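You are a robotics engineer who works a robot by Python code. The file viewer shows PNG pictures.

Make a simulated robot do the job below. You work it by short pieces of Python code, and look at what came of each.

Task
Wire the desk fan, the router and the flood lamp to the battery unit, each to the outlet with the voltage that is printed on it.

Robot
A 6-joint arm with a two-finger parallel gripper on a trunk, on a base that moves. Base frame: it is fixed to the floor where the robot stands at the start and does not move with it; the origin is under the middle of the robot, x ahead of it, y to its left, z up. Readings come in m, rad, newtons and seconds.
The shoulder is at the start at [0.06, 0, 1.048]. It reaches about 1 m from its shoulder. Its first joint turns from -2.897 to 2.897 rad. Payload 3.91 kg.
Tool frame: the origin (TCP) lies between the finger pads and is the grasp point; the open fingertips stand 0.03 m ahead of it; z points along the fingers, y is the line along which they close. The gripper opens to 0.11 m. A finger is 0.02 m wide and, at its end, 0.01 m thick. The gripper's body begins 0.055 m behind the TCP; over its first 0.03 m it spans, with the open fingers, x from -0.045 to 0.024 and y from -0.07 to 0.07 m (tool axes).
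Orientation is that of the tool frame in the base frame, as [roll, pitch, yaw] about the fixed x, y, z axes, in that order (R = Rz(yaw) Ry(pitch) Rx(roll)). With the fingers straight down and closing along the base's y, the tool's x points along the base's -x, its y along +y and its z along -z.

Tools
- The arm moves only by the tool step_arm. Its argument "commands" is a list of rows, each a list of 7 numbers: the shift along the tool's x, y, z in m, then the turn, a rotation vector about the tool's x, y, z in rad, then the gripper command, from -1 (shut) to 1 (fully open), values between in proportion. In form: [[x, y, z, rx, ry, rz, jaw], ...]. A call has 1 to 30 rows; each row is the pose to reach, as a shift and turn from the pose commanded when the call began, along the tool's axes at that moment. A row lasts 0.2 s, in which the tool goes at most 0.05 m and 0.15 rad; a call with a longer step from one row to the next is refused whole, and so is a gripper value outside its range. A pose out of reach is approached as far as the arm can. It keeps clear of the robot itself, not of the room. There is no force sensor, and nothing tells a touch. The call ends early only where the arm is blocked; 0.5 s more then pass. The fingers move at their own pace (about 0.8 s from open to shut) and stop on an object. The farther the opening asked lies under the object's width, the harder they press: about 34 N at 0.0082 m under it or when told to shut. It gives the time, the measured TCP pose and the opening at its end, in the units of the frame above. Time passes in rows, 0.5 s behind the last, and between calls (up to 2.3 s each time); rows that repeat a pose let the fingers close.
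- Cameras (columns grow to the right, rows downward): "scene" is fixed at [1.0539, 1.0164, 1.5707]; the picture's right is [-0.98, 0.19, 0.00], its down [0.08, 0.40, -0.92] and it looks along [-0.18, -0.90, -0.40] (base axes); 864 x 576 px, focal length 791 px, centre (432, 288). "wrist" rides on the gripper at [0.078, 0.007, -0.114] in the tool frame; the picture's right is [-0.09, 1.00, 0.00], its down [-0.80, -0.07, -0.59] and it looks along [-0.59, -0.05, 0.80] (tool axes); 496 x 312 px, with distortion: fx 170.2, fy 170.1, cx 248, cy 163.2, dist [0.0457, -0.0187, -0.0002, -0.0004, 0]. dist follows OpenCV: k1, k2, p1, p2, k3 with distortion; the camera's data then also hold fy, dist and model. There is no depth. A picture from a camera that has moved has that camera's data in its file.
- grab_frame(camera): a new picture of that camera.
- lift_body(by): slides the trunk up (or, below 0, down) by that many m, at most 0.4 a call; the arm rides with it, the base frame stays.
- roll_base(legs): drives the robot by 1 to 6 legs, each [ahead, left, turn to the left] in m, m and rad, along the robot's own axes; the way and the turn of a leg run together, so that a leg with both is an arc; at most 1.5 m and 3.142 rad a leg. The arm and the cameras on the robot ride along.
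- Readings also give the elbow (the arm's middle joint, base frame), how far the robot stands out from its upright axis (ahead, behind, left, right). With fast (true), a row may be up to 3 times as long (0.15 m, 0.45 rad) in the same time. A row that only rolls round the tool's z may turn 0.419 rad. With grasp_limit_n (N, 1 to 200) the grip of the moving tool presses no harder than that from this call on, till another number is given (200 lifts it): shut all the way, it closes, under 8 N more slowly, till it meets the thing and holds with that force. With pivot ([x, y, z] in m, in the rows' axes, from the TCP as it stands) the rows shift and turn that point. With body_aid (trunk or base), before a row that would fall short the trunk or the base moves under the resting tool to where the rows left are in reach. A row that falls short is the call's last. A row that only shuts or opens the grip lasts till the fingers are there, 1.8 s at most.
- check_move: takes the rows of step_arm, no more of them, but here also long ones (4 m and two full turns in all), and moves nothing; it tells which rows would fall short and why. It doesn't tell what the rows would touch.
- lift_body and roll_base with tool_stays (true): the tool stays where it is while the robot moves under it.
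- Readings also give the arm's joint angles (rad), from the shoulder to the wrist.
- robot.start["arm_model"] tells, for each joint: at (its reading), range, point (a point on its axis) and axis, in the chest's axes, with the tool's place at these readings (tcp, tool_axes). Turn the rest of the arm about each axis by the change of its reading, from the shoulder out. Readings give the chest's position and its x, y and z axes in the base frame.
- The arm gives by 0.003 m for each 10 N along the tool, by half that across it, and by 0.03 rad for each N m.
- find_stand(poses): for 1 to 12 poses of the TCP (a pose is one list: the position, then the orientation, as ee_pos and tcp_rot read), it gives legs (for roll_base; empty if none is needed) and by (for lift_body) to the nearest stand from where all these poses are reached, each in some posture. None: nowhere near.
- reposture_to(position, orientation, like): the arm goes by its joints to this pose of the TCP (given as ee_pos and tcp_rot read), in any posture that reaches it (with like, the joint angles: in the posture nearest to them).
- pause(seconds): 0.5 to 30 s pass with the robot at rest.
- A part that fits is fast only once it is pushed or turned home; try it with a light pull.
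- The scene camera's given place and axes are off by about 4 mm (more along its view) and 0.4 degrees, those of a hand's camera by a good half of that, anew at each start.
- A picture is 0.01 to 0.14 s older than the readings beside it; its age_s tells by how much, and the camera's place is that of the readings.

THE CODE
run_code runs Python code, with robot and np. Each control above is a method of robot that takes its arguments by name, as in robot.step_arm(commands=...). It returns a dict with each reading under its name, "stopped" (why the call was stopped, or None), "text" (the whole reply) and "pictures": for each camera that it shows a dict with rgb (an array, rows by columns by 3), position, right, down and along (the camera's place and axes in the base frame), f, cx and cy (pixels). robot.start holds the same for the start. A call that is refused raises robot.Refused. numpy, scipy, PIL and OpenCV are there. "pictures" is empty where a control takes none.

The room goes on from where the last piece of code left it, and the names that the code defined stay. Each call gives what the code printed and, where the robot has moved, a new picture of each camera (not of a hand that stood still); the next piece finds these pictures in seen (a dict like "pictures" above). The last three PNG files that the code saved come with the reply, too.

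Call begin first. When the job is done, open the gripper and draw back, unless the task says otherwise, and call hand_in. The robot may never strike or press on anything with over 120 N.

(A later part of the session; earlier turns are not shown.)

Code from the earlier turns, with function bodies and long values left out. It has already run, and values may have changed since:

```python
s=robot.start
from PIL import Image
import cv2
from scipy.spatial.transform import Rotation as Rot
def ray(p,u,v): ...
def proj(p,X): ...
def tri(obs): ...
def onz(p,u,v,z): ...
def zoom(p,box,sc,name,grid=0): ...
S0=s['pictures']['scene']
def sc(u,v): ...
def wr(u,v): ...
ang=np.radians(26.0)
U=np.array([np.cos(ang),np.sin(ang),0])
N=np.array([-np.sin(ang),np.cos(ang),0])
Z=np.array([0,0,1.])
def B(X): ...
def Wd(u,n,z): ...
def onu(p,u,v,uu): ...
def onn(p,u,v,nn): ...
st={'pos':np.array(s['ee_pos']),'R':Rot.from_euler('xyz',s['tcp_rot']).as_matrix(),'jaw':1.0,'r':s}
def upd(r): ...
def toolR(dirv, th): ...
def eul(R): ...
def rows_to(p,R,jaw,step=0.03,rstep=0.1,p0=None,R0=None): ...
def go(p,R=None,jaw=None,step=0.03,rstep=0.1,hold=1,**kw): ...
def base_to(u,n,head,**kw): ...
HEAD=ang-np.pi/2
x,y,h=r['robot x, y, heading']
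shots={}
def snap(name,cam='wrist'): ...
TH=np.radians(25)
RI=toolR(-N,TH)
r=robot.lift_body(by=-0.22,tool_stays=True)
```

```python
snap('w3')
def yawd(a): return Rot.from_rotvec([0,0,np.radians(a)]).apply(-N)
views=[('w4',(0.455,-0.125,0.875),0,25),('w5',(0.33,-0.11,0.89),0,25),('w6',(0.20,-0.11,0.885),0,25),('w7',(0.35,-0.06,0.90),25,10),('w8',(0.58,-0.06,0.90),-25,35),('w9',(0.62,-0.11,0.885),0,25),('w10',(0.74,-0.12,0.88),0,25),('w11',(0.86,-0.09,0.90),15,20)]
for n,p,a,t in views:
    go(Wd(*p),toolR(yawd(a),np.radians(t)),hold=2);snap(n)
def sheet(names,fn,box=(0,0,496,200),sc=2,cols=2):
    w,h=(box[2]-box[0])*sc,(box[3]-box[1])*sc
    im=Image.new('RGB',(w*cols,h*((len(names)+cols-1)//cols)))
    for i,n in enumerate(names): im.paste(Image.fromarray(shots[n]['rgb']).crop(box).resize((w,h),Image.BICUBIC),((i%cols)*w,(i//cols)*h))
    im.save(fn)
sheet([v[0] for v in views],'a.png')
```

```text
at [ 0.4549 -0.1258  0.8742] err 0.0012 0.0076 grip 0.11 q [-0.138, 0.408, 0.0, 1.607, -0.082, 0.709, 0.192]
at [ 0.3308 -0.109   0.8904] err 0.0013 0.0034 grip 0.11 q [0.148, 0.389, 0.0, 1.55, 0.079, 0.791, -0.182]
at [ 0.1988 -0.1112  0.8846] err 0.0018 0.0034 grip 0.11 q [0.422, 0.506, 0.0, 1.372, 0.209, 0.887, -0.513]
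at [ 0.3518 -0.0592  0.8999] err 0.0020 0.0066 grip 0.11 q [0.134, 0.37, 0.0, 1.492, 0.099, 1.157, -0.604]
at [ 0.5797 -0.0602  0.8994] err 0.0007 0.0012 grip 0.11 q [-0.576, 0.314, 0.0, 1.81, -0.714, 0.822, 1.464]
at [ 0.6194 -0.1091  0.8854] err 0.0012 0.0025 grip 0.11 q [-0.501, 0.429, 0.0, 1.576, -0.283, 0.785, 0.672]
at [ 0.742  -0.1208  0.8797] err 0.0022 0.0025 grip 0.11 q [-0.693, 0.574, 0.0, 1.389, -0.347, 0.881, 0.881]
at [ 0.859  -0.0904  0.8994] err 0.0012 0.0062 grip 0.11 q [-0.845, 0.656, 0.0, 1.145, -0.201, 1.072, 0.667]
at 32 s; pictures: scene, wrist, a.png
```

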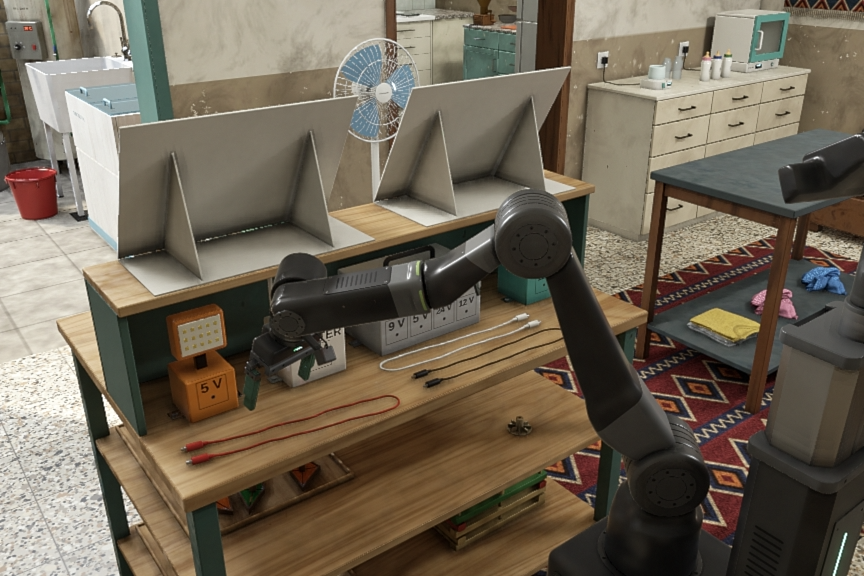

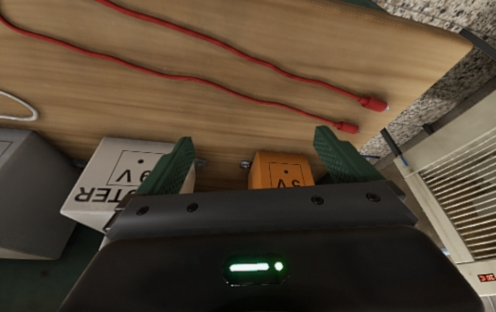

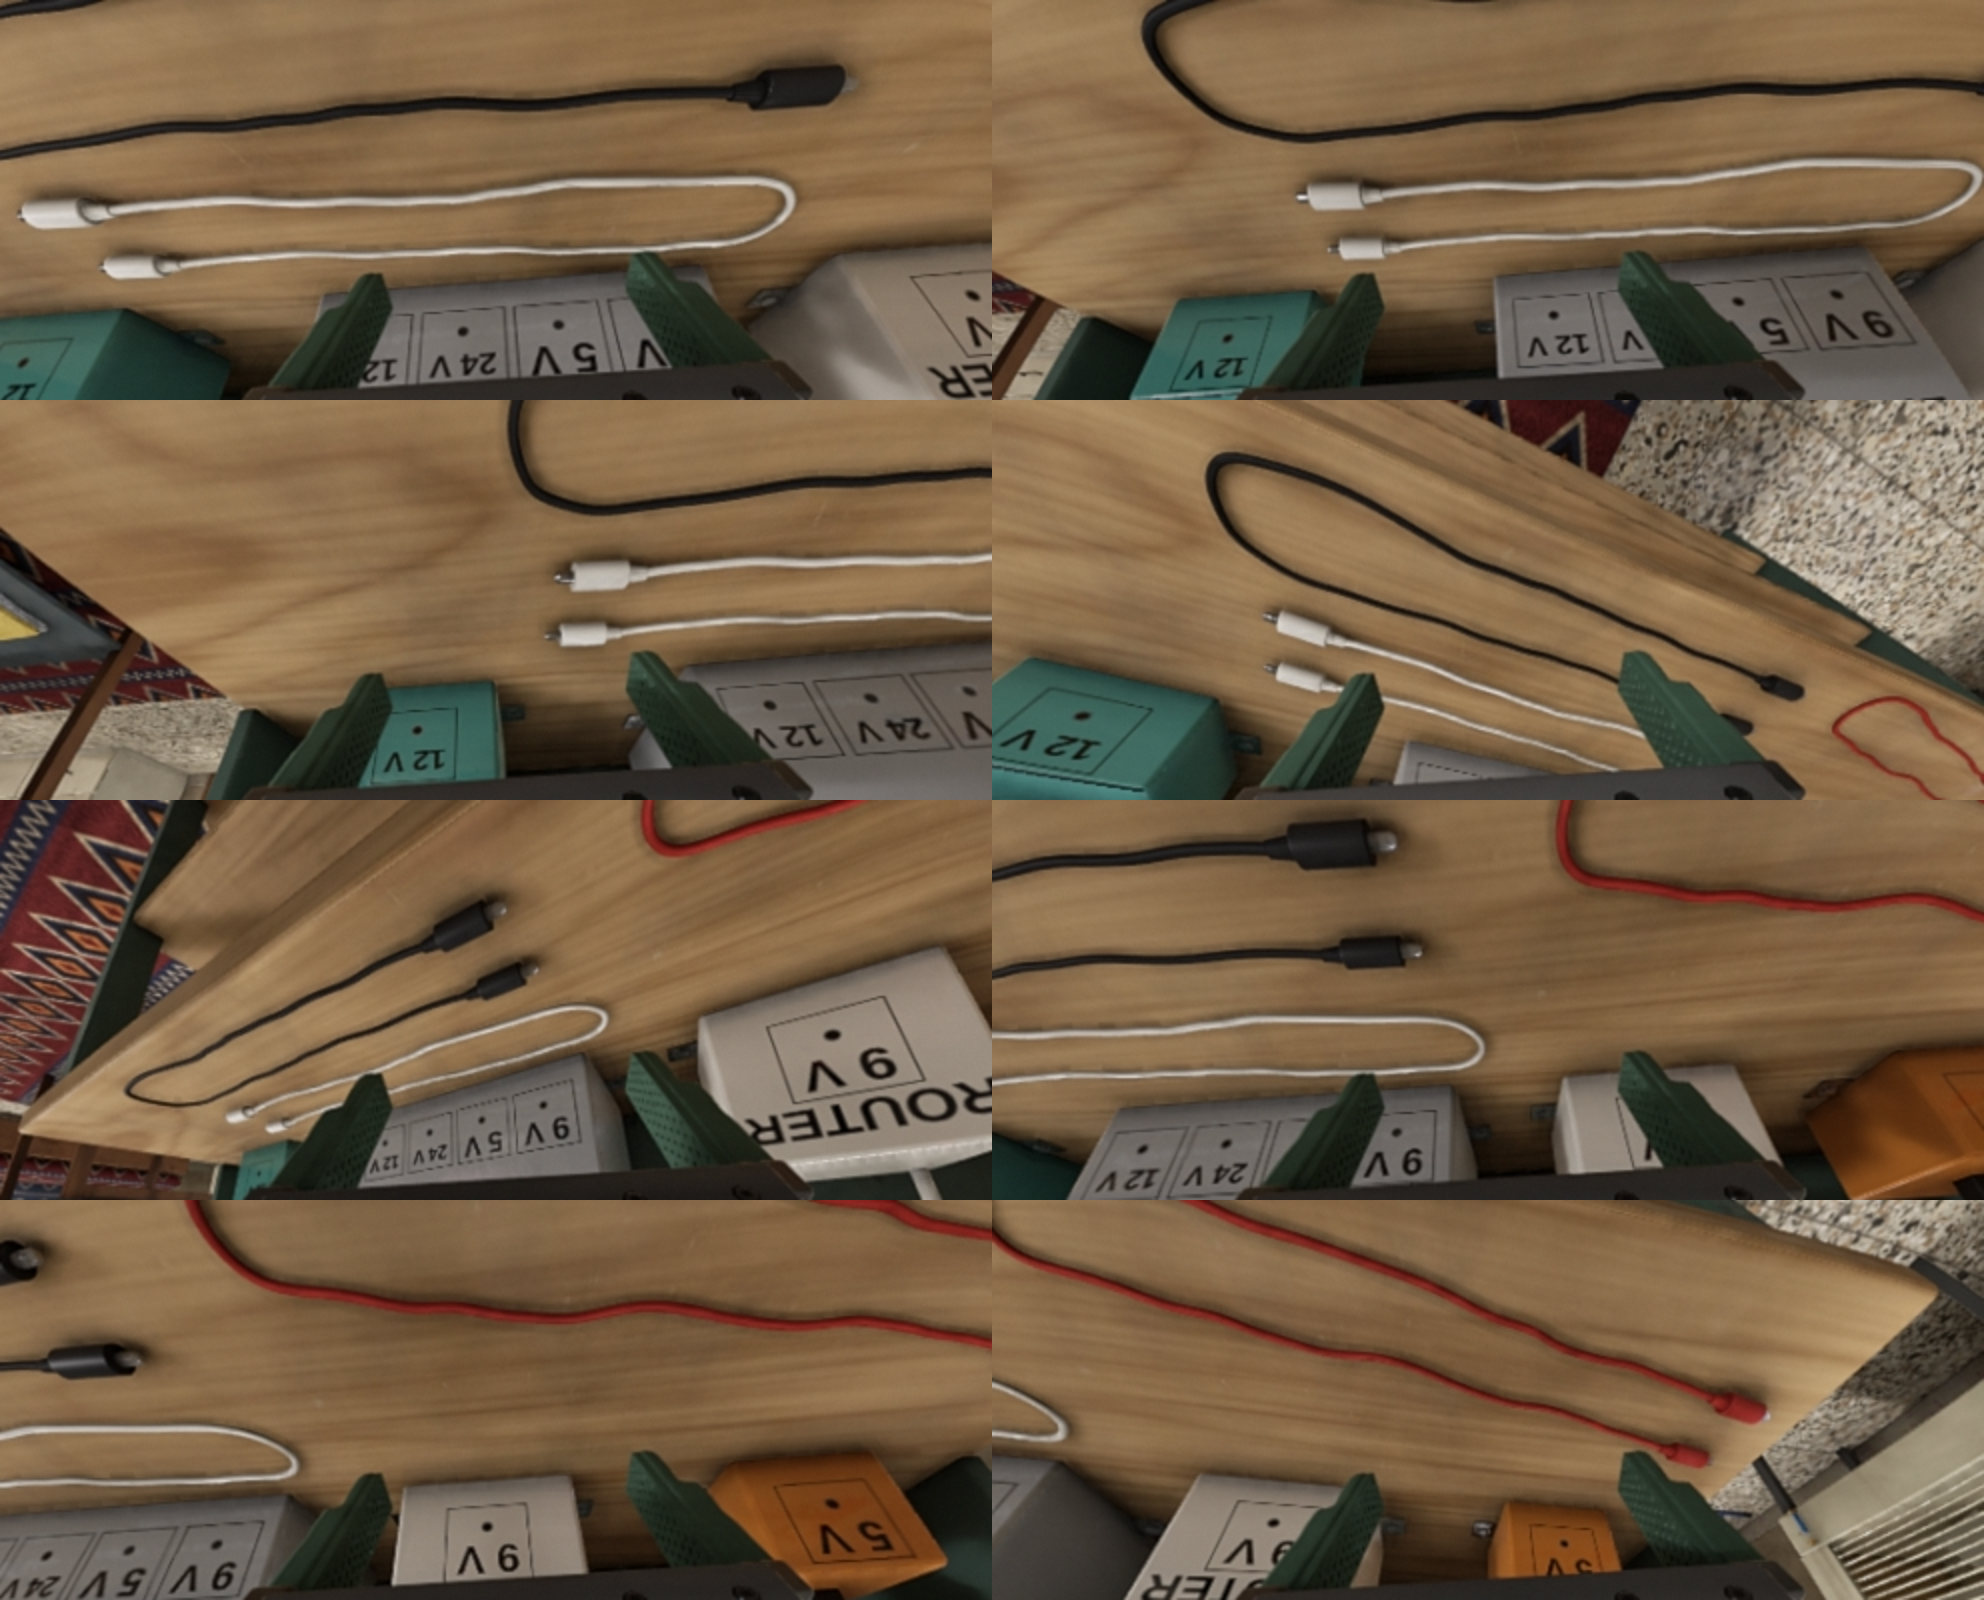

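```python
for n,p,a,t in [('w12',(0.94,-0.12,0.88),0,25),('w13',(0.90,-0.06,0.93),-20,30)]:
    go(Wd(*p),toolR(yawd(a),np.radians(t)),hold=2);snap(n)
from scipy.optimize import least_squares
def blob(p,uv,r=5):
    g=p['rgb'].astype(float).mean(2);u,v=int(round(uv[0])),int(round(uv[1]))
    if u<r+4 or v<r+4 or u>g.shape[1]-r-5 or v>g.shape[0]-r-5: return None
    gs=cv2.GaussianBlur(g,(0,0),1.0);w=gs[v-3:v+4,u-3:u+4];i,j=np.unravel_index(w.argmin(),w.shape);u+=j-3;v+=i-3
    P=g[v-r:v+r+1,u-r:u+r+1];bg=np.median(P);d=np.clip(bg-P-0.15*(bg-P.min()),0,None)
    yy,xx=np.mgrid[-r:r+1,-r:r+1];d=d*(xx**2+yy**2<=(r-1)**2)
    if d.sum()==0: return None
    return np.array([u+(d*xx).sum()/d.sum(),v+(d*yy).sum()/d.sum()]),(bg-P.min())/bg
init={'fan':[('w5',(1227-992)/2,338/2),('w6',417/2,(730-400)/2),('w7',(1082-992)/2,(715-400)/2),('w4',23/2,362/2),('w1',231/3,463/3),('w2',118/3,504/3)],
'b12':[('w5',(1553-992)/2,315/2),('w6',769/2,305/2),('w9',(1143-992)/2,349/2),('w1',610/3,436/3),('w8',385/2,343/2)],
'b24':[('w4',462/2,331/2),('w6',870/2,298/2),('w9',(1226-992)/2,343/2),('w1',710/3,429/3),('w2',700/3,463/3),('w8',430/2,332/2),('w10',46/2,355/2)],
'b5':[('w4',558/2,324/2),('w5',(1738-992)/2,301/2),('w6',969/2,291/2),('w1',812/3,421/3),('w2',826/3,454/3),('w8',482/2,320/2),('w10',128/2,350/2)],
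'b9':[('w5',(1836-992)/2,294/2),('w9',(1397-992)/2,332/2),('w1',917/3,413/3),('w8',543/2,305/2),('w10',216/2,344/2)],
'rou':[('w4',972/2,294/2),('w1',1256/3,386/3),('w2',1378/3,413/3),('w8',832/2,235/2),('w10',487/2,326/2),('w11',(1273-992)/2,322/2)],
'lamp':[('w10',832/2,303/2),('w11',(1561-992)/2,343/2)]}
obs=[]
for k,l in init.items():
    X,res=tri([(shots[n],*blob(shots[n],(u,v))[0]) for n,u,v in l]);print(k,B(X),res)
    for n,u,v in l: obs.append((k,n,blob(shots[n],(u,v))[0]))
    if k=='lamp':
        for n in ['w12','w13']: print(n,proj(shots[n],X),blob(shots[n],proj(shots[n],X)))
for n in ['w1','w4','w8','w13']:
    p=shots[n];print(p['tR'].T@(p['position']-p['tp']),p['tR'].T@p['right'],p['tR'].T@p['along'])
sheet(['w12','w13'],'a.png',sc=3,cols=1)
```

```text
at [ 0.9384 -0.1194  0.8812] err 0.0021 0.0044 grip 0.11 q [-0.927, 0.855, 0.0, 0.897, -0.36, 1.152, 1.044]
at [ 0.8992 -0.0592  0.9297] err 0.0012 0.0069 grip 0.11 q [-1.009, 0.719, 0.0, 1.049, -0.518, 1.299, 1.485]
fan [ 0.14   -0.1948  0.8423] [0.0002, 0.0001, 0.0005, 0.0001, 0.0011, 0.0005]
b12 [ 0.3693 -0.1935  0.8416] [0.0013, 0.0017, 0.0021, 0.0025, 0.007]
b24 [ 0.4303 -0.1964  0.8421] [0.0004, 0.0, 0.0008, 0.0001, 0.0007, 0.0022, 0.0005]
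b5 [ 0.4906 -0.1968  0.8419] [0.0003, 0.0006, 0.0002, 0.0002, 0.0007, 0.002, 0.001]
b9 [ 0.5506 -0.1965  0.8422] [0.0006, 0.0011, 0.0003, 0.0021, 0.0007]
rou [ 0.7301 -0.1962  0.8428] [0.0005, 0.0005, 0.0006, 0.0012, 0.0004, 0.0004]
lamp [ 0.9397 -0.1979  0.8422] [0.0003, 0.0003]
w12 [254.0148 162.0242] (array([252.6072, 162.3427]), np.float64(0.8826086956521739))
w13 [302.6627 135.2121] (array([303.6685, 135.2834]), np.float64(0.8617886178861789))
[ 0.0781  0.0075 -0.1125] [-0.0864  0.9962 -0.0015] [-0.5942 -0.0503  0.8028]
[ 0.078   0.0076 -0.1132] [-0.089   0.996  -0.0004] [-0.5914 -0.0526  0.8047]
[ 0.0773  0.0085 -0.1141] [-0.087   0.9962  0.0012] [-0.5914 -0.0526  0.8046]
[ 0.077   0.0092 -0.1127] [-0.0891  0.996   0.0014] [-0.5908 -0.0539  0.805 ]
at 35 s; pictures: scene, wrist, a.png
```

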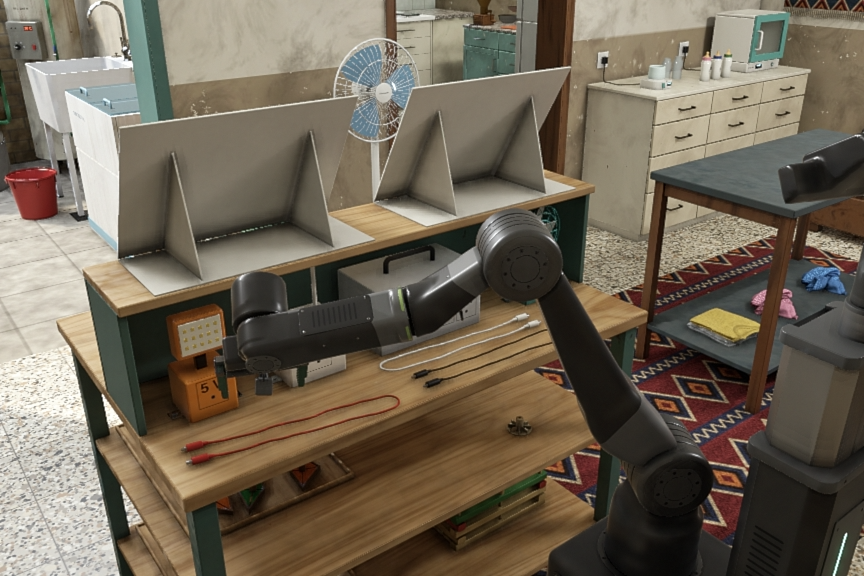

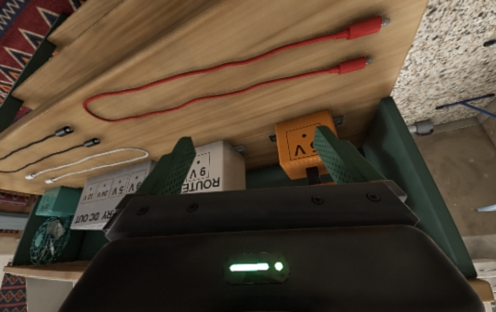

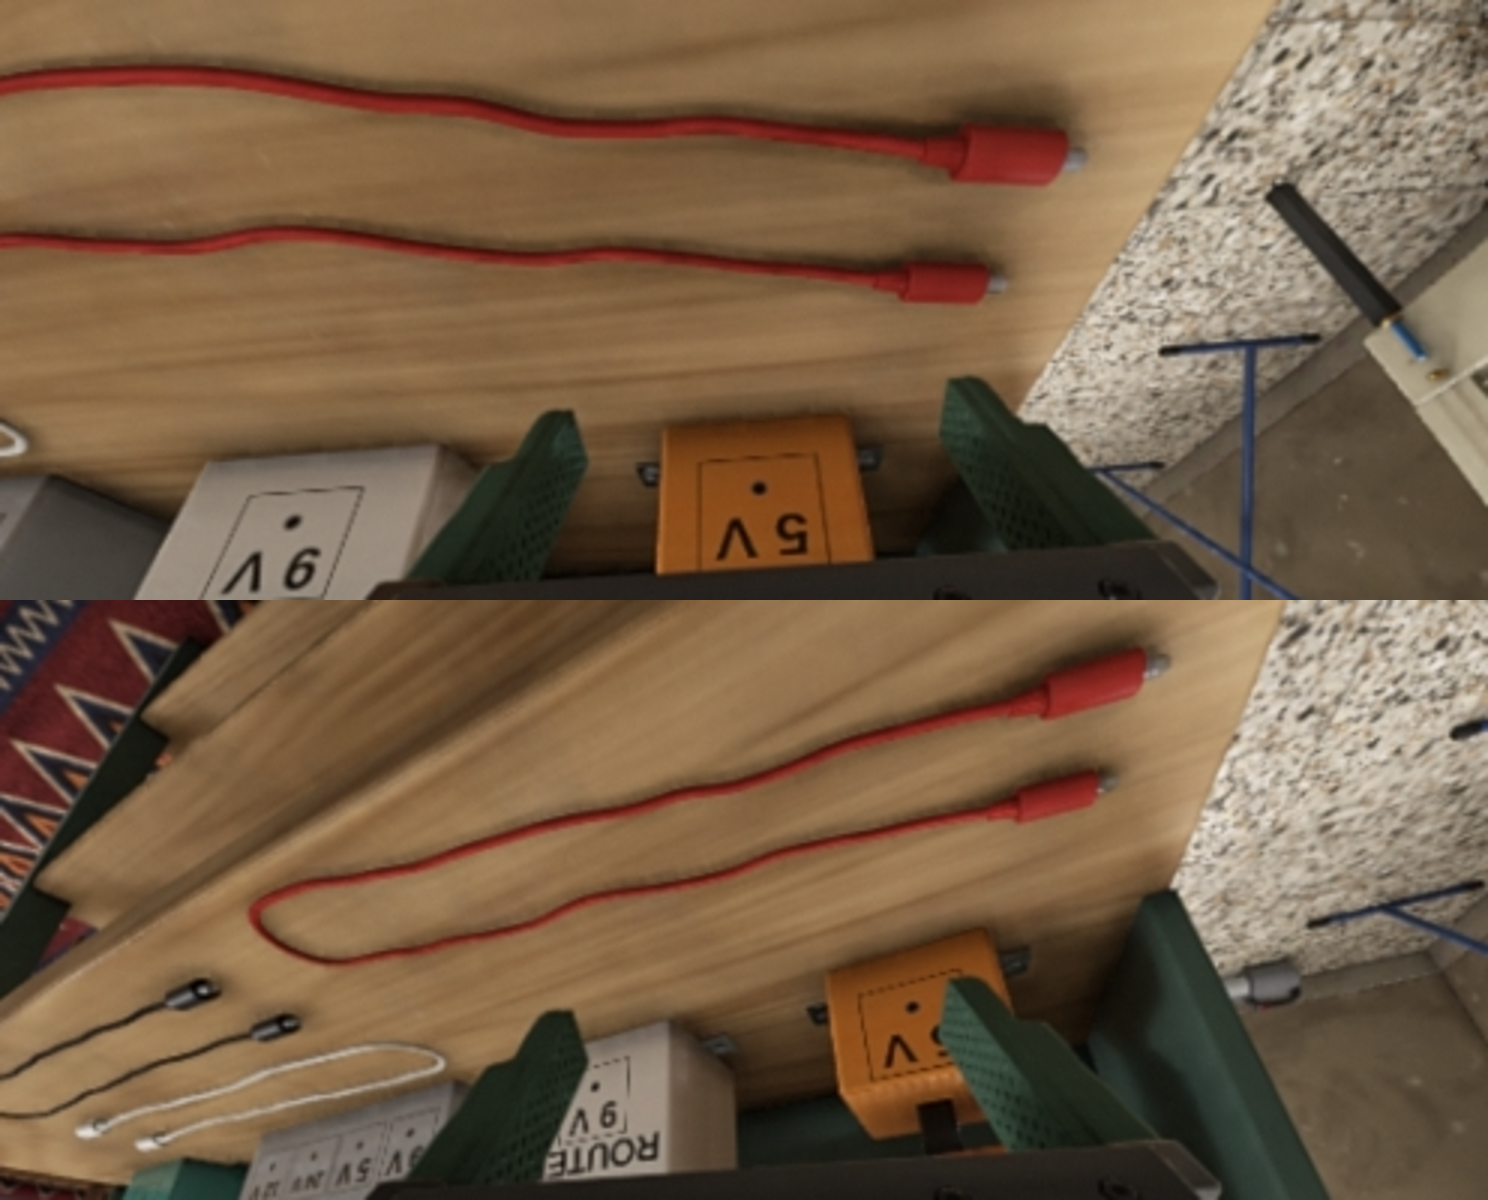

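```python
r=robot.grab_frame(camera='wrist');print(r['text']);print(r.keys())
obs=[o for o in obs if not(o[0]=='b12' and o[1]=='w8')]
for k,n,uv in [('lamp','w12',(252.6,162.3)),('lamp','w13',(303.7,135.3)),('rou','w12',(97,174)),('rou','w11',(140.5,161))][:3]:
    obs.append((k,n,blob(shots[n],uv)[0]))
def corr(p,c):
    Rc=np.stack([p['right'],p['down'],p['along']],1);q=dict(p)
    R2=Rc@Rot.from_rotvec(c[3:6]).as_matrix()
    q['position']=p['position']+Rc@c[:3];q['right'],q['down'],q['along']=R2.T
    return q
keys=list(init)
def BA(obs,keys):
    X0=np.concatenate([tri([(shots[n],*uv) for kk,n,uv in obs if kk==k])[0] for k in keys])
    def f(x):
        c=x[:6];X=x[6:].reshape(-1,3)
        r=[(proj(corr(shots[n],c),X[keys.index(k)])-uv)/0.4 for k,n,uv in obs]
        return np.concatenate(r+[c[:3]/0.0025,c[3:]/0.004])
    sol=least_squares(f,np.r_[np.zeros(6),X0],loss='soft_l1',x_scale=0.001)
    cov=np.linalg.inv(sol.jac.T@sol.jac)
    print('cam',sol.x[:6],np.sqrt(np.diag(cov))[:6])
    return sol.x[:6],dict(zip(keys,sol.x[6:].reshape(-1,3))),sol
CC,PT,sol=BA(obs,keys)
for k in keys: print(k,B(PT[k]))
for (k,n,uv),e in zip(obs,sol.fun[:-6].reshape(-1,2)*0.4): print(k,n,e.round(2),end=' | ')
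```

```text
taken
dict_keys(['stopped', 'text', 'taken', 'pictures'])
cam [-0.0027 -0.001   0.0035  0.0026  0.0003 -0.0002] [0.002  0.0024 0.002  0.0029 0.001  0.0007]
fan [ 0.1378 -0.1965  0.8392]
b12 [ 0.3673 -0.1978  0.8389]
b24 [ 0.4273 -0.1981  0.839 ]
b5 [ 0.4875 -0.1983  0.839 ]
b9 [ 0.5474 -0.1982  0.8391]
rou [ 0.7271 -0.1981  0.8398]
lamp [ 0.9369 -0.2     0.8392]
fan w5 [ 0.28 -0.16] | fan w6 [ 0.23 -0.12] | fan w7 [-0.51  0.35] | fan w4 [-0.04 -0.09] | fan w1 [-0.75 -0.27] | fan w2 [0.33 0.05] | b12 w5 [-0.02  0.17] | b12 w6 [ 0.07 -0.14] | b12 w9 [0.12 0.05] | b12 w1 [-0.27 -0.07] | b24 w4 [ 0.05 -0.02] | b24 w6 [-0.  -0.1] | b24 w9 [0.31 0.1 ] | b24 w1 [-0.17  0.05] | b24 w2 [0.09 0.3 ] | b24 w8 [-0.71 -0.23] | b24 w10 [-0.08 -0.04] | b5 w4 [ 0.01 -0.11] | b5 w5 [0.04 0.41] | b5 w6 [ 0.05 -0.23] | b5 w1 [-0.11  0.04] | b5 w2 [0.04 0.38] | b5 w8 [-0.76 -0.27] | b5 w10 [ 0.15 -0.04] | b9 w5 [0.06 0.35] | b9 w9 [0.35 0.14] | b9 w1 [-0.08 -0.06] | b9 w8 [-0.98 -0.22] | b9 w10 [-0.   -0.16] | rou w4 [ 0.56 -0.3 ] | rou w1 [0.34 0.08] | rou w2 [-0.19  0.5 ] | rou w8 [-1.11 -0.12] | rou w10 [ 0.14 -0.05] | rou w11 [-0.77  0.18] | lamp w10 [ 0.07 -0.11] | lamp w11 [-0.29  0.3 ] | lamp w12 [ 1.37 -0.2 ] | lamp w13 [-0.6   0.15] | rou w12 [ 1.09 -0.14] |
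at 35 s; pictures: none, as the robot has not moved
```

```python
go(Wd(0.8,-0.04,0.95),RI)
views=[('v1',(0.62,-0.07,0.89),90,22),('v2',(0.48,-0.09,0.88),90,35),('v3',(0.45,-0.09,0.89),50,35),('v4',(0.45,-0.06,0.92),0,45),('v5',(0.47,-0.09,0.89),-50,35),('v6',(0.45,-0.09,0.88),-90,30),('v7',(0.28,-0.08,0.89),-90,22)]
for n,p,a,t in views:
    go(Wd(*p),toolR(yawd(a),np.radians(t)),hold=4);snap(n)
from PIL import ImageDraw
def sheet(names,fn,box=(0,0,496,200),sc=2,cols=2,pts=None):
    w,h=(box[2]-box[0])*sc,(box[3]-box[1])*sc
    im=Image.new('RGB',(w*cols,h*((len(names)+cols-1)//cols)))
    for i,n in enumerate(names):
        t=Image.fromarray(shots[n]['rgb']).crop(box).resize((w,h),Image.BICUBIC);d=ImageDraw.Draw(t);d.text((3,3),n,fill='yellow')
        if pts is not None:
            q=corr(shots[n],CC) if 'dist' in shots[n] else shots[n]
            for X in pts:
                if (X-q['position'])@q['along']<0.02: continue
                u,v=(proj(q,X)-box[:2]+.5)*sc-.5;d.ellipse((u-9,v-9,u+9,v+9),outline='cyan')
        im.paste(t,((i%cols)*w,(i//cols)*h))
    im.save(fn)
sheet([v[0] for v in views],'a.png',box=(0,0,496,240),pts=list(PT.values()))
```

```text
at [ 0.8014 -0.0405  0.9492] err 0.0016 0.0044 grip 0.11 q [-0.888, 0.459, 0.0, 1.347, -0.363, 1.093, 1.028]
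at [ 0.6199 -0.0713  0.8926] err 0.0029 0.0042 grip 0.11 q [-0.302, 0.454, 0.0, 1.384, 0.396, 1.22, -1.377]
at [ 0.4797 -0.0908  0.881 ] err 0.0013 0.0055 grip 0.11 q [0.091, 0.531, 0.0, 1.337, 0.618, 1.395, -1.798]
at [ 0.4522 -0.0904  0.8879] err 0.0030 0.0020 grip 0.11 q [0.11, 0.368, 0.0, 1.545, 0.609, 0.969, -1.257]
at [ 0.4484 -0.0596  0.9196] err 0.0017 0.0055 grip 0.11 q [-0.161, 0.14, 0.0, 1.972, -0.403, 0.291, 0.501]
at [ 0.4703 -0.0899  0.8906] err 0.0007 0.0053 grip 0.11 q [-0.354, 0.394, 0.0, 1.737, -0.723, 0.941, 1.653]
at [ 0.449  -0.0906  0.8799] err 0.0012 0.0072 grip 0.11 q [-0.304, 0.539, 0.0, 1.497, -0.513, 1.326, 2.059]
at [ 0.2796 -0.0794  0.8891] err 0.0012 0.0059 grip 0.11 q [0.089, 0.497, 0.0, 1.477, -0.417, 1.187, 1.642]
at 54 s; pictures: scene, wrist, a.png
```

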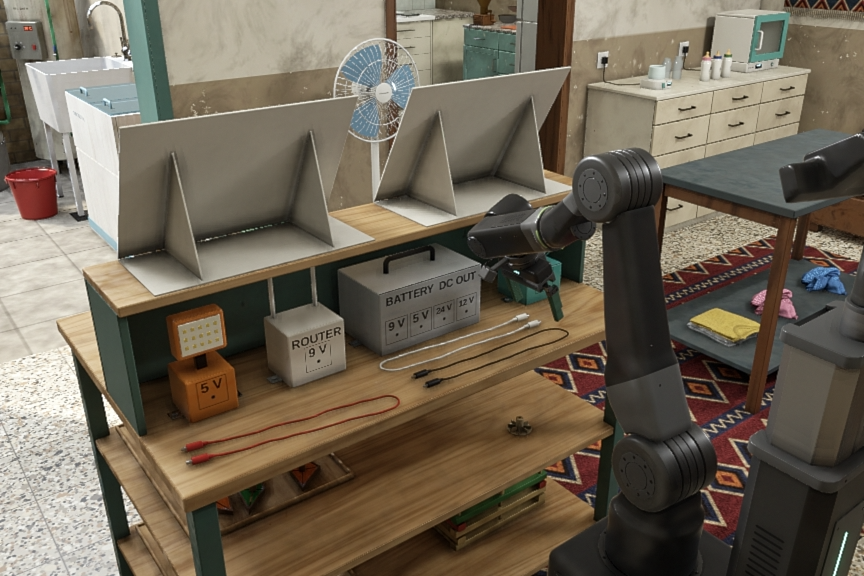

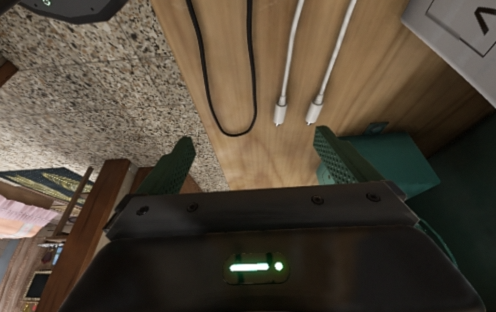

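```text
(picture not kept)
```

```python
def blob2(p,uv,r=9):
    g=p['rgb'].astype(float).mean(2);u,v=int(round(uv[0])),int(round(uv[1]))
    P=g[v-r:v+r+1,u-r:u+r+1];bg=np.median(P);c=P[r-2:r+3,r-2:r+3];mn=c.min()
    m=(P<bg-0.3*(bg-mn)).astype(np.uint8);nl,lab=cv2.connectedComponents(m)
    i,j=np.unravel_index(c.argmin(),c.shape);m=(lab==lab[r-2+i,r-2+j]).astype(np.uint8);m=cv2.dilate(m,np.ones((3,3)))
    d=np.clip((bg-P)/(bg-mn)-0.1,0,0.6)*m;yy,xx=np.mgrid[-r:r+1,-r:r+1]
    return np.array([u+(d*xx).sum()/d.sum(),v+(d*yy).sum()/d.sum()])
for n,ks in dict(v1=['b9'],v2=['b24','b5'],v3=['b12','b24','b5','b9'],v4=['fan','b12','b24','b5','b9','rou'],v5=['b12','b24','b9'],v6=['b5','b24']).items():
    for k in ks: obs.append((k,n,blob2(shots[n],proj(corr(shots[n],CC),PT[k]))))
CC,PT,sol=BA(obs,keys)
for k in keys: print(k,B(PT[k]))
print(np.abs(sol.fun[:-6]*0.4).mean())
def crops(lst,fn,r=24,sc=10,cols=4,draw=None):
    w=2*r*sc;im=Image.new('RGB',(w*cols,w*((len(lst)+cols-1)//cols)))
    for i,(n,X) in enumerate(lst):
        q=corr(shots[n],CC) if 'dist' in shots[n] else shots[n]
        u,v=np.round(proj(q,X)).astype(int) if len(X)==3 else X
        box=(u-r,v-r,u+r,v+r)
        t=Image.fromarray(shots[n]['rgb']).crop(box).resize((w,w),Image.BICUBIC);d=ImageDraw.Draw(t);d.text((3,3),f'{n} {box[0]},{box[1]}',fill='yellow')
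        if draw is not None:
            for L in (draw(q) if callable(draw) else draw):
                uv=(np.atleast_2d(proj(q,np.array(L)))-box[:2]+.5)*sc-.5
                if len(uv)==1: d.ellipse((*(uv[0]-3),*(uv[0]+3)),outline='cyan')
                else: d.line([tuple(a) for a in uv],fill='cyan')
        im.paste(t,((i%cols)*w,(i//cols)*w))
    im.save(fn)
for n,uv in [('w9',((1370-992)/2,153/2)),('w9',((1328-992)/2,44/2))]: print(B(onz(corr(shots[n],CC),*uv,0.81)))
crops([('w9',(192,76)),('w9',(172,24)),('v1',(220,36)),('w8',(250,90)),('w5',(174,98)),('w6',(300,88)),('v7',(282,112)),('w12',(316,94))],'a.png',r=30,sc=8)
```

```text
cam [-0.0044 -0.0023  0.0041  0.0013  0.001  -0.0002] [0.0003 0.0009 0.0004 0.0013 0.0009 0.0006]
fan [ 0.1363 -0.1967  0.8379]
b12 [ 0.366  -0.1976  0.8375]
b24 [ 0.426  -0.1979  0.8379]
b5 [ 0.486  -0.1983  0.8379]
b9 [ 0.5465 -0.1983  0.8377]
rou [ 0.7257 -0.1981  0.8385]
lamp [ 0.9355 -0.1999  0.838 ]
0.2642067937472759
[ 0.5676 -0.086   0.81  ]
[ 0.5687 -0.0471  0.81  ]
at 54 s; pictures: a.png
```

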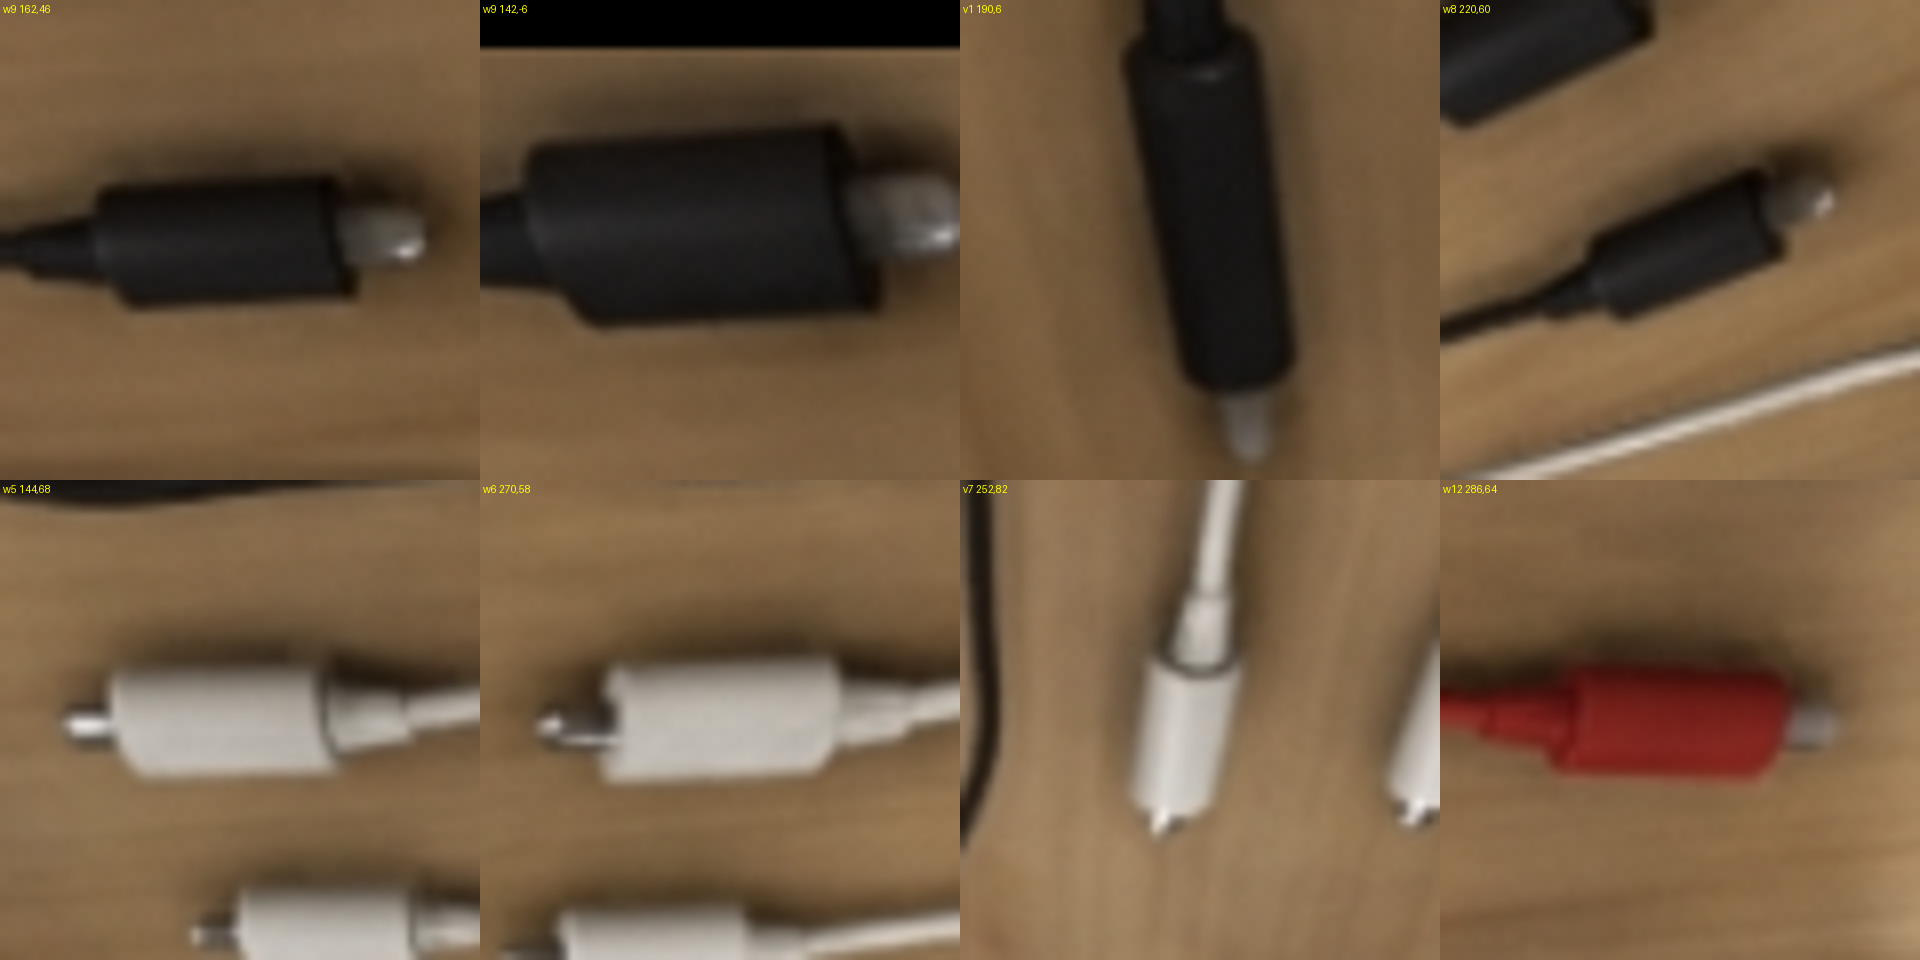

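```python
from scipy.ndimage import map_coordinates
def cq(n): return corr(shots[n],CC) if 'dist' in shots[n] else shots[n]
def basis(d):
    a=np.cross(Z,d);a/=np.linalg.norm(a);return a,np.cross(d,a)
def circ(c,d,r,n=32):
    a,b=basis(d);t=np.linspace(0,2*np.pi,n+1)[:,None];return c+r*(np.cos(t)*a+np.sin(t)*b)
def hull(q,c0,c1,d,r):
    P=proj(q,np.vstack([circ(c0,d,r,48),circ(c1,d,r,48)])).astype(np.float32)
    return cv2.convexHull(P)[:,0,:].astype(float)
def sdist(H,pts): return np.array([-cv2.pointPolygonTest(H.astype(np.float32),(float(x),float(y)),True) for x,y in pts])
def score(p,col):
    I=p['rgb'].astype(float)
    if col=='k': return -I[...,0]
    if col=='w': return I[...,2]
    if col=='r': return (I[...,0]-I[...,1])/(I[...,0]+I[...,1]+10)*300
def edgepts(q,col,F,d,L,r,rng=3.0):
    H=hull(q,F,F-d*L,d,r);Hc=np.vstack([H,H[:1]]);sl=np.r_[0,np.cumsum(np.linalg.norm(np.diff(Hc,axis=0),axis=1))]
    t=np.linspace(0,sl[-1],60,endpoint=False);f=lambda t:np.stack([np.interp(t%sl[-1],sl,Hc[:,i]) for i in(0,1)],1)
    P=f(t);T=f(t+.3)-f(t-.3);T/=np.linalg.norm(T,axis=1)[:,None];Nn=np.stack([T[:,1],-T[:,0]],1)
    Nn*=np.sign(((P-H.mean(0))*Nn).sum(1))[:,None]
    Hb=hull(q,F-d*L,F-d*(L+0.012),d,0.0045);Ht=hull(q,F,F+d*0.01,d,0.0035)
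    ok=(sdist(Hb,P)>0.5)&(sdist(Ht,P)>0.5)
    Sx=score(q,col);out=[];ss=np.arange(-rng,rng+.01,.1)
    for p_,n_ in zip(P[ok],Nn[ok]):
        xy=p_+ss[:,None]*n_
        if xy.min()<1 or xy[:,0].max()>Sx.shape[1]-2 or xy[:,1].max()>Sx.shape[0]-2: continue
        v=map_coordinates(Sx,[xy[:,1],xy[:,0]],order=3,mode='nearest',prefilter=False);g=-np.gradient(v);i=g.argmax()
        if 0<i<len(ss)-1 and g[i]>0.5: out.append(xy[i])
    return np.array(out)
def dirv(a,e): return np.cos(e)*(np.cos(a)*U+np.sin(a)*N)+np.sin(e)*Z
def fitplug(names,col,F,a,e=0.,L=0.028,r=0.007,free=(0,1,2,3,4,5,6),its=4):
    x=np.r_[F,a,e,L,r];free=list(free);Q=[cq(n) for n in names]
    for it in range(its):
        E=[edgepts(q,col,x[:3],dirv(x[3],x[4]),x[5],x[6],rng=4.5 if it<2 else 2.5) for q in Q]
        def f(y):
            w=x.copy();w[free]+=y*np.array([1e-3]*3+[.02,.02,1e-3,1e-3])[free];d=dirv(w[3],w[4])
            return np.concatenate([sdist(hull(q,w[:3],w[:3]-d*w[5],d,w[6]),e_) for q,e_ in zip(Q,E) if len(e_)]+[y*0.02])
        def jac(y):
            f0=f(y);return np.stack([(f(y+0.05*np.eye(len(y))[i])-f0)/0.05 for i in range(len(y))],1)
        so=least_squares(f,np.zeros(len(free)),jac=jac,loss='soft_l1',f_scale=0.4,max_nfev=15)
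        x[free]+=so.x*np.array([1e-3]*3+[.02,.02,1e-3,1e-3])[free]
    print(col,'front',B(x[:3]),'az %.1f el %.1f L %.4f r %.4f'%(np.degrees(x[3]),np.degrees(x[4]),x[5],x[6]),'res %.2f'%np.median(np.abs(so.fun)),[len(e_) for e_ in E])
    return x
def plugdraw(x,bl=0.0095):
    F=x[:3];d=dirv(x[3],x[4])
    return [circ(F,d,x[6]),circ(F-d*x[5],d,x[6]),circ(F+d*bl,d,0.00275),[F-d*(x[5]+.01),F+d*bl]]
print(B(tri([(cq('w9'),162+425/8,46+235/8),(cq('v1'),190+(1250-960)/8,6+458/8),(cq('w8'),220+(1832-1440)/8,60+195/8)])[0]))
print(B(tri([(cq('w5'),144+62/8,68+(725-480)/8),(cq('w6'),270+(540-480)/8,58+(725-480)/8),(cq('v7'),252+(1160-960)/8,82+(830-480)/8)])[0]))
PL={}
PL['k1']=fitplug(['w9','v1','w8','w4','w10','w2'],'k',Wd(0.580,-0.087,0.808),0)
PL['k2']=fitplug(['w9','v1','w8','w1','v3','w3'],'k',Wd(0.580,-0.047,0.808),0)
crops([(n,PL['k1'][:3]-0.01*U) for n in ['w9','v1','w8','w4']],'a.png',r=30,sc=8,draw=plugdraw(PL['k1']))
p=shots['v7'];F=lambda x,y,z:p['tp']+p['tR']@np.array([x,y,z])
crops([('v7',F(0,-.055,.02)),('v7',F(0,.055,.02))],'b.png',r=40,sc=10,cols=2,draw=[[F(.01,y,-.03),F(.01,y,.03),F(-.01,y,.03),F(-.01,y,-.03)] for y in(-.055,.055,-.065,.065)])
```

```text
[ 0.59   -0.0894  0.807 ]
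[ 0.2281 -0.1106  0.8066]
k front [ 0.5799 -0.0889  0.8056] az -1.8 el 0.2 L 0.0247 r 0.0062 res 0.30 [45, 48, 45, 45, 45, 45]
k front [ 0.5811 -0.0493  0.8058] az -1.9 el -0.1 L 0.0248 r 0.0061 res 0.29 [43, 48, 45, 43, 38, 24]
at 54 s; pictures: a.png, b.png
```

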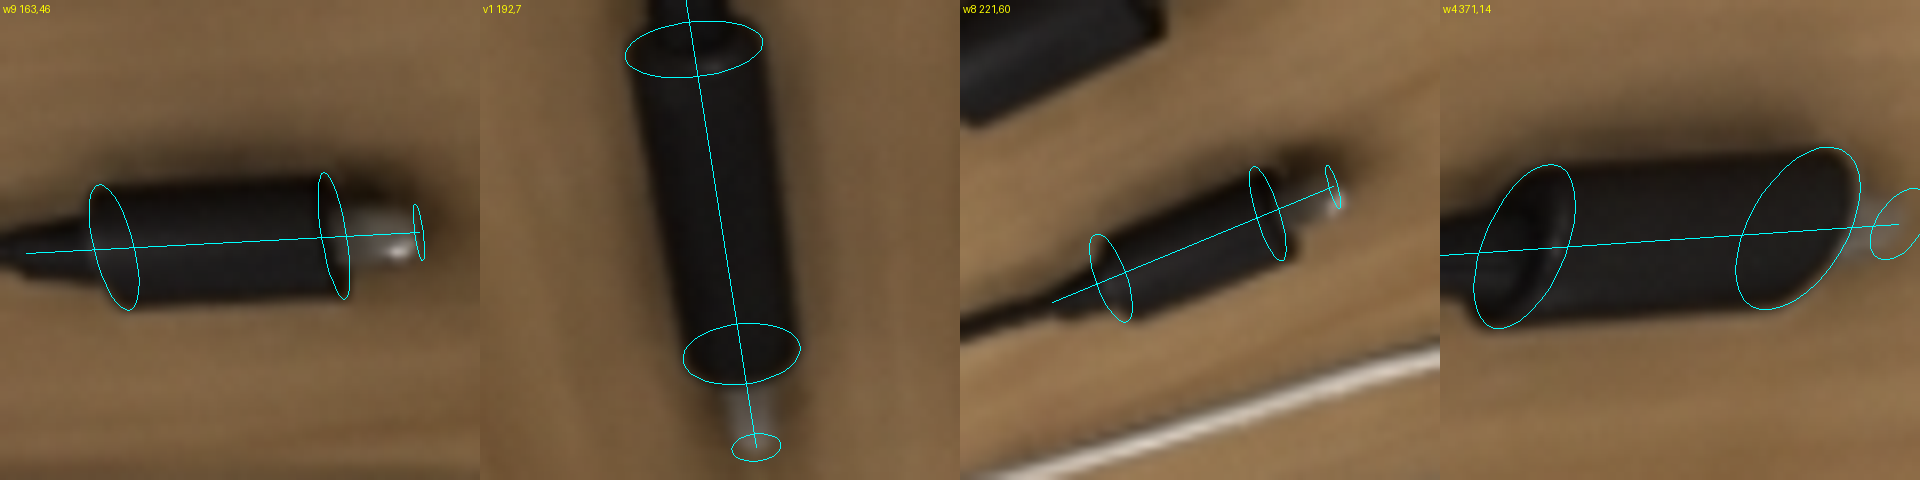

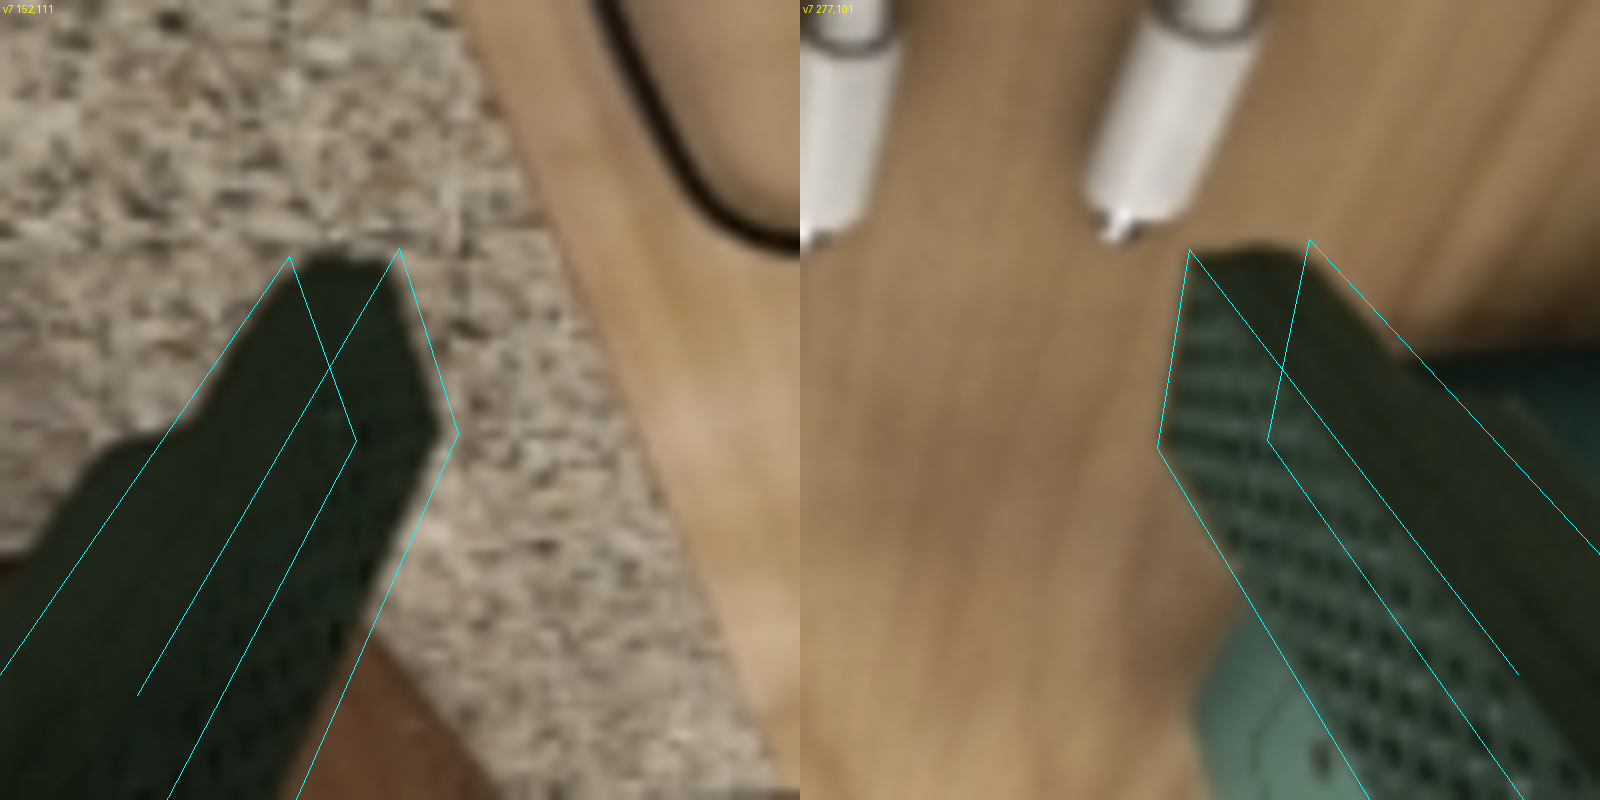

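```python
PL['w2']=fitplug(['w5','w6','v7','w7','w4'],'w',Wd(0.2375,-0.1106,0.806),np.pi,L=.025,r=.006)
X=onz(cq('w5'),(1340-992)/2,248/2,0.806);print(B(X))
PL['w1']=fitplug(['w5','w6','v7','w7','w4'],'w',X,np.pi,L=.025,r=.006)
for k,uv in [('r1',(985/3,284/3)),('r2',(1060/3,157/3))]:
    PL[k]=fitplug(['w11','w12','w13'],'r',onz(cq('w12'),*uv,0.806),0,L=.025,r=.006)
# scene camera correction from the sockets
sp={'b12':sc(980,393),'b24':sc(912,415),'b5':sc(843,439),'b9':sc(771,463),'rou':sc(536,543),'lamp':sc(220,650),'fan':sc(1211,314)}
sp={k:blob(S0,v,4)[0] for k,v in sp.items()}
so=least_squares(lambda c:np.concatenate([(proj(corr(S0,c),PT[k])-sp[k])/0.2 for k in sp]+[c[:3]/0.005,c[3:]/0.007]),np.zeros(6),x_scale=1e-3);CS=so.x;print(CS,so.fun[:-6]*.2)
def cq(n): return corr(shots[n],CC if 'dist' in shots[n] else CS)
Sq=cq('S0')
for nme,uv in dict(batTL=(722,343),batTR=(1024,250),batBL=(727,525),batBR=(1018,428),rouTL=(445,468),rouTR=(611,418),fanTL=(1162,283),fanTR=(1264,246),lampTL=(146,608),lampTR=(285,572)).items():
    print(nme,B(onn(Sq,*sc(*uv),-0.198)))
print('fan hub',[ (B(a),b) for a,b in [tri([(Sq,*sc(1206,162)),(cq('w3'),61,206),(cq('w1'),160/3,665/3)])]])
print('wall foot',B(onz(Sq,143,434,.8)),B(onz(Sq,*sc(1327,308),.8)))
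zoom(shots['w3'],(0,100,496,312),4,'a.png');zoom(S0,(70,250,270,450),6,'b.png')
```

```text
w front [ 0.2372 -0.1119  0.8055] az 179.1 el -4.3 L 0.0243 r 0.0060 res 0.22 [44, 44, 39, 46, 44]
[ 0.2332 -0.1504  0.806 ]
w front [ 0.2348 -0.1508  0.8066] az 176.6 el -1.5 L 0.0233 r 0.0057 res 0.22 [44, 44, 40, 46, 42]
r front [ 1.0149 -0.1295  0.8042] az -14.6 el -6.1 L 0.0244 r 0.0061 res 0.19 [41, 44, 46]
r front [ 1.021  -0.0894  0.8047] az -9.0 el 0.4 L 0.0246 r 0.0062 res 0.30 [42, 44, 44]
[-0.0034  0.0014 -0.0071 -0.0048 -0.0026  0.0028] [ 0.0724 -0.0106  0.0013 -0.0094 -0.0464 -0.0225 -0.2194  0.1969  0.292
 -0.1197 -0.1467  0.0169  0.0483 -0.0491]
batTL [ 0.5819 -0.198   0.9369]
batTR [ 0.3264 -0.198   0.9379]
batBL [ 0.5828 -0.198   0.8035]
batBR [ 0.3281 -0.198   0.7983]
rouTL [ 0.7836 -0.198   0.9101]
rouTR [ 0.667  -0.198   0.9086]
fanTL [ 0.1895 -0.198   0.8771]
fanTR [ 0.0821 -0.198   0.8802]
lampTL [ 0.9742 -0.198   0.8817]
lampTR [ 0.8909 -0.198   0.8757]
fan hub [(array([ 0.1239, -0.2237,  0.9517]), [0.0008, 0.0026, 0.0018])]
wall foot [ 1.0564 -0.2193  0.8   ] [-0.0083 -0.2089  0.8   ]
at 54 s; pictures: a.png, b.png
```

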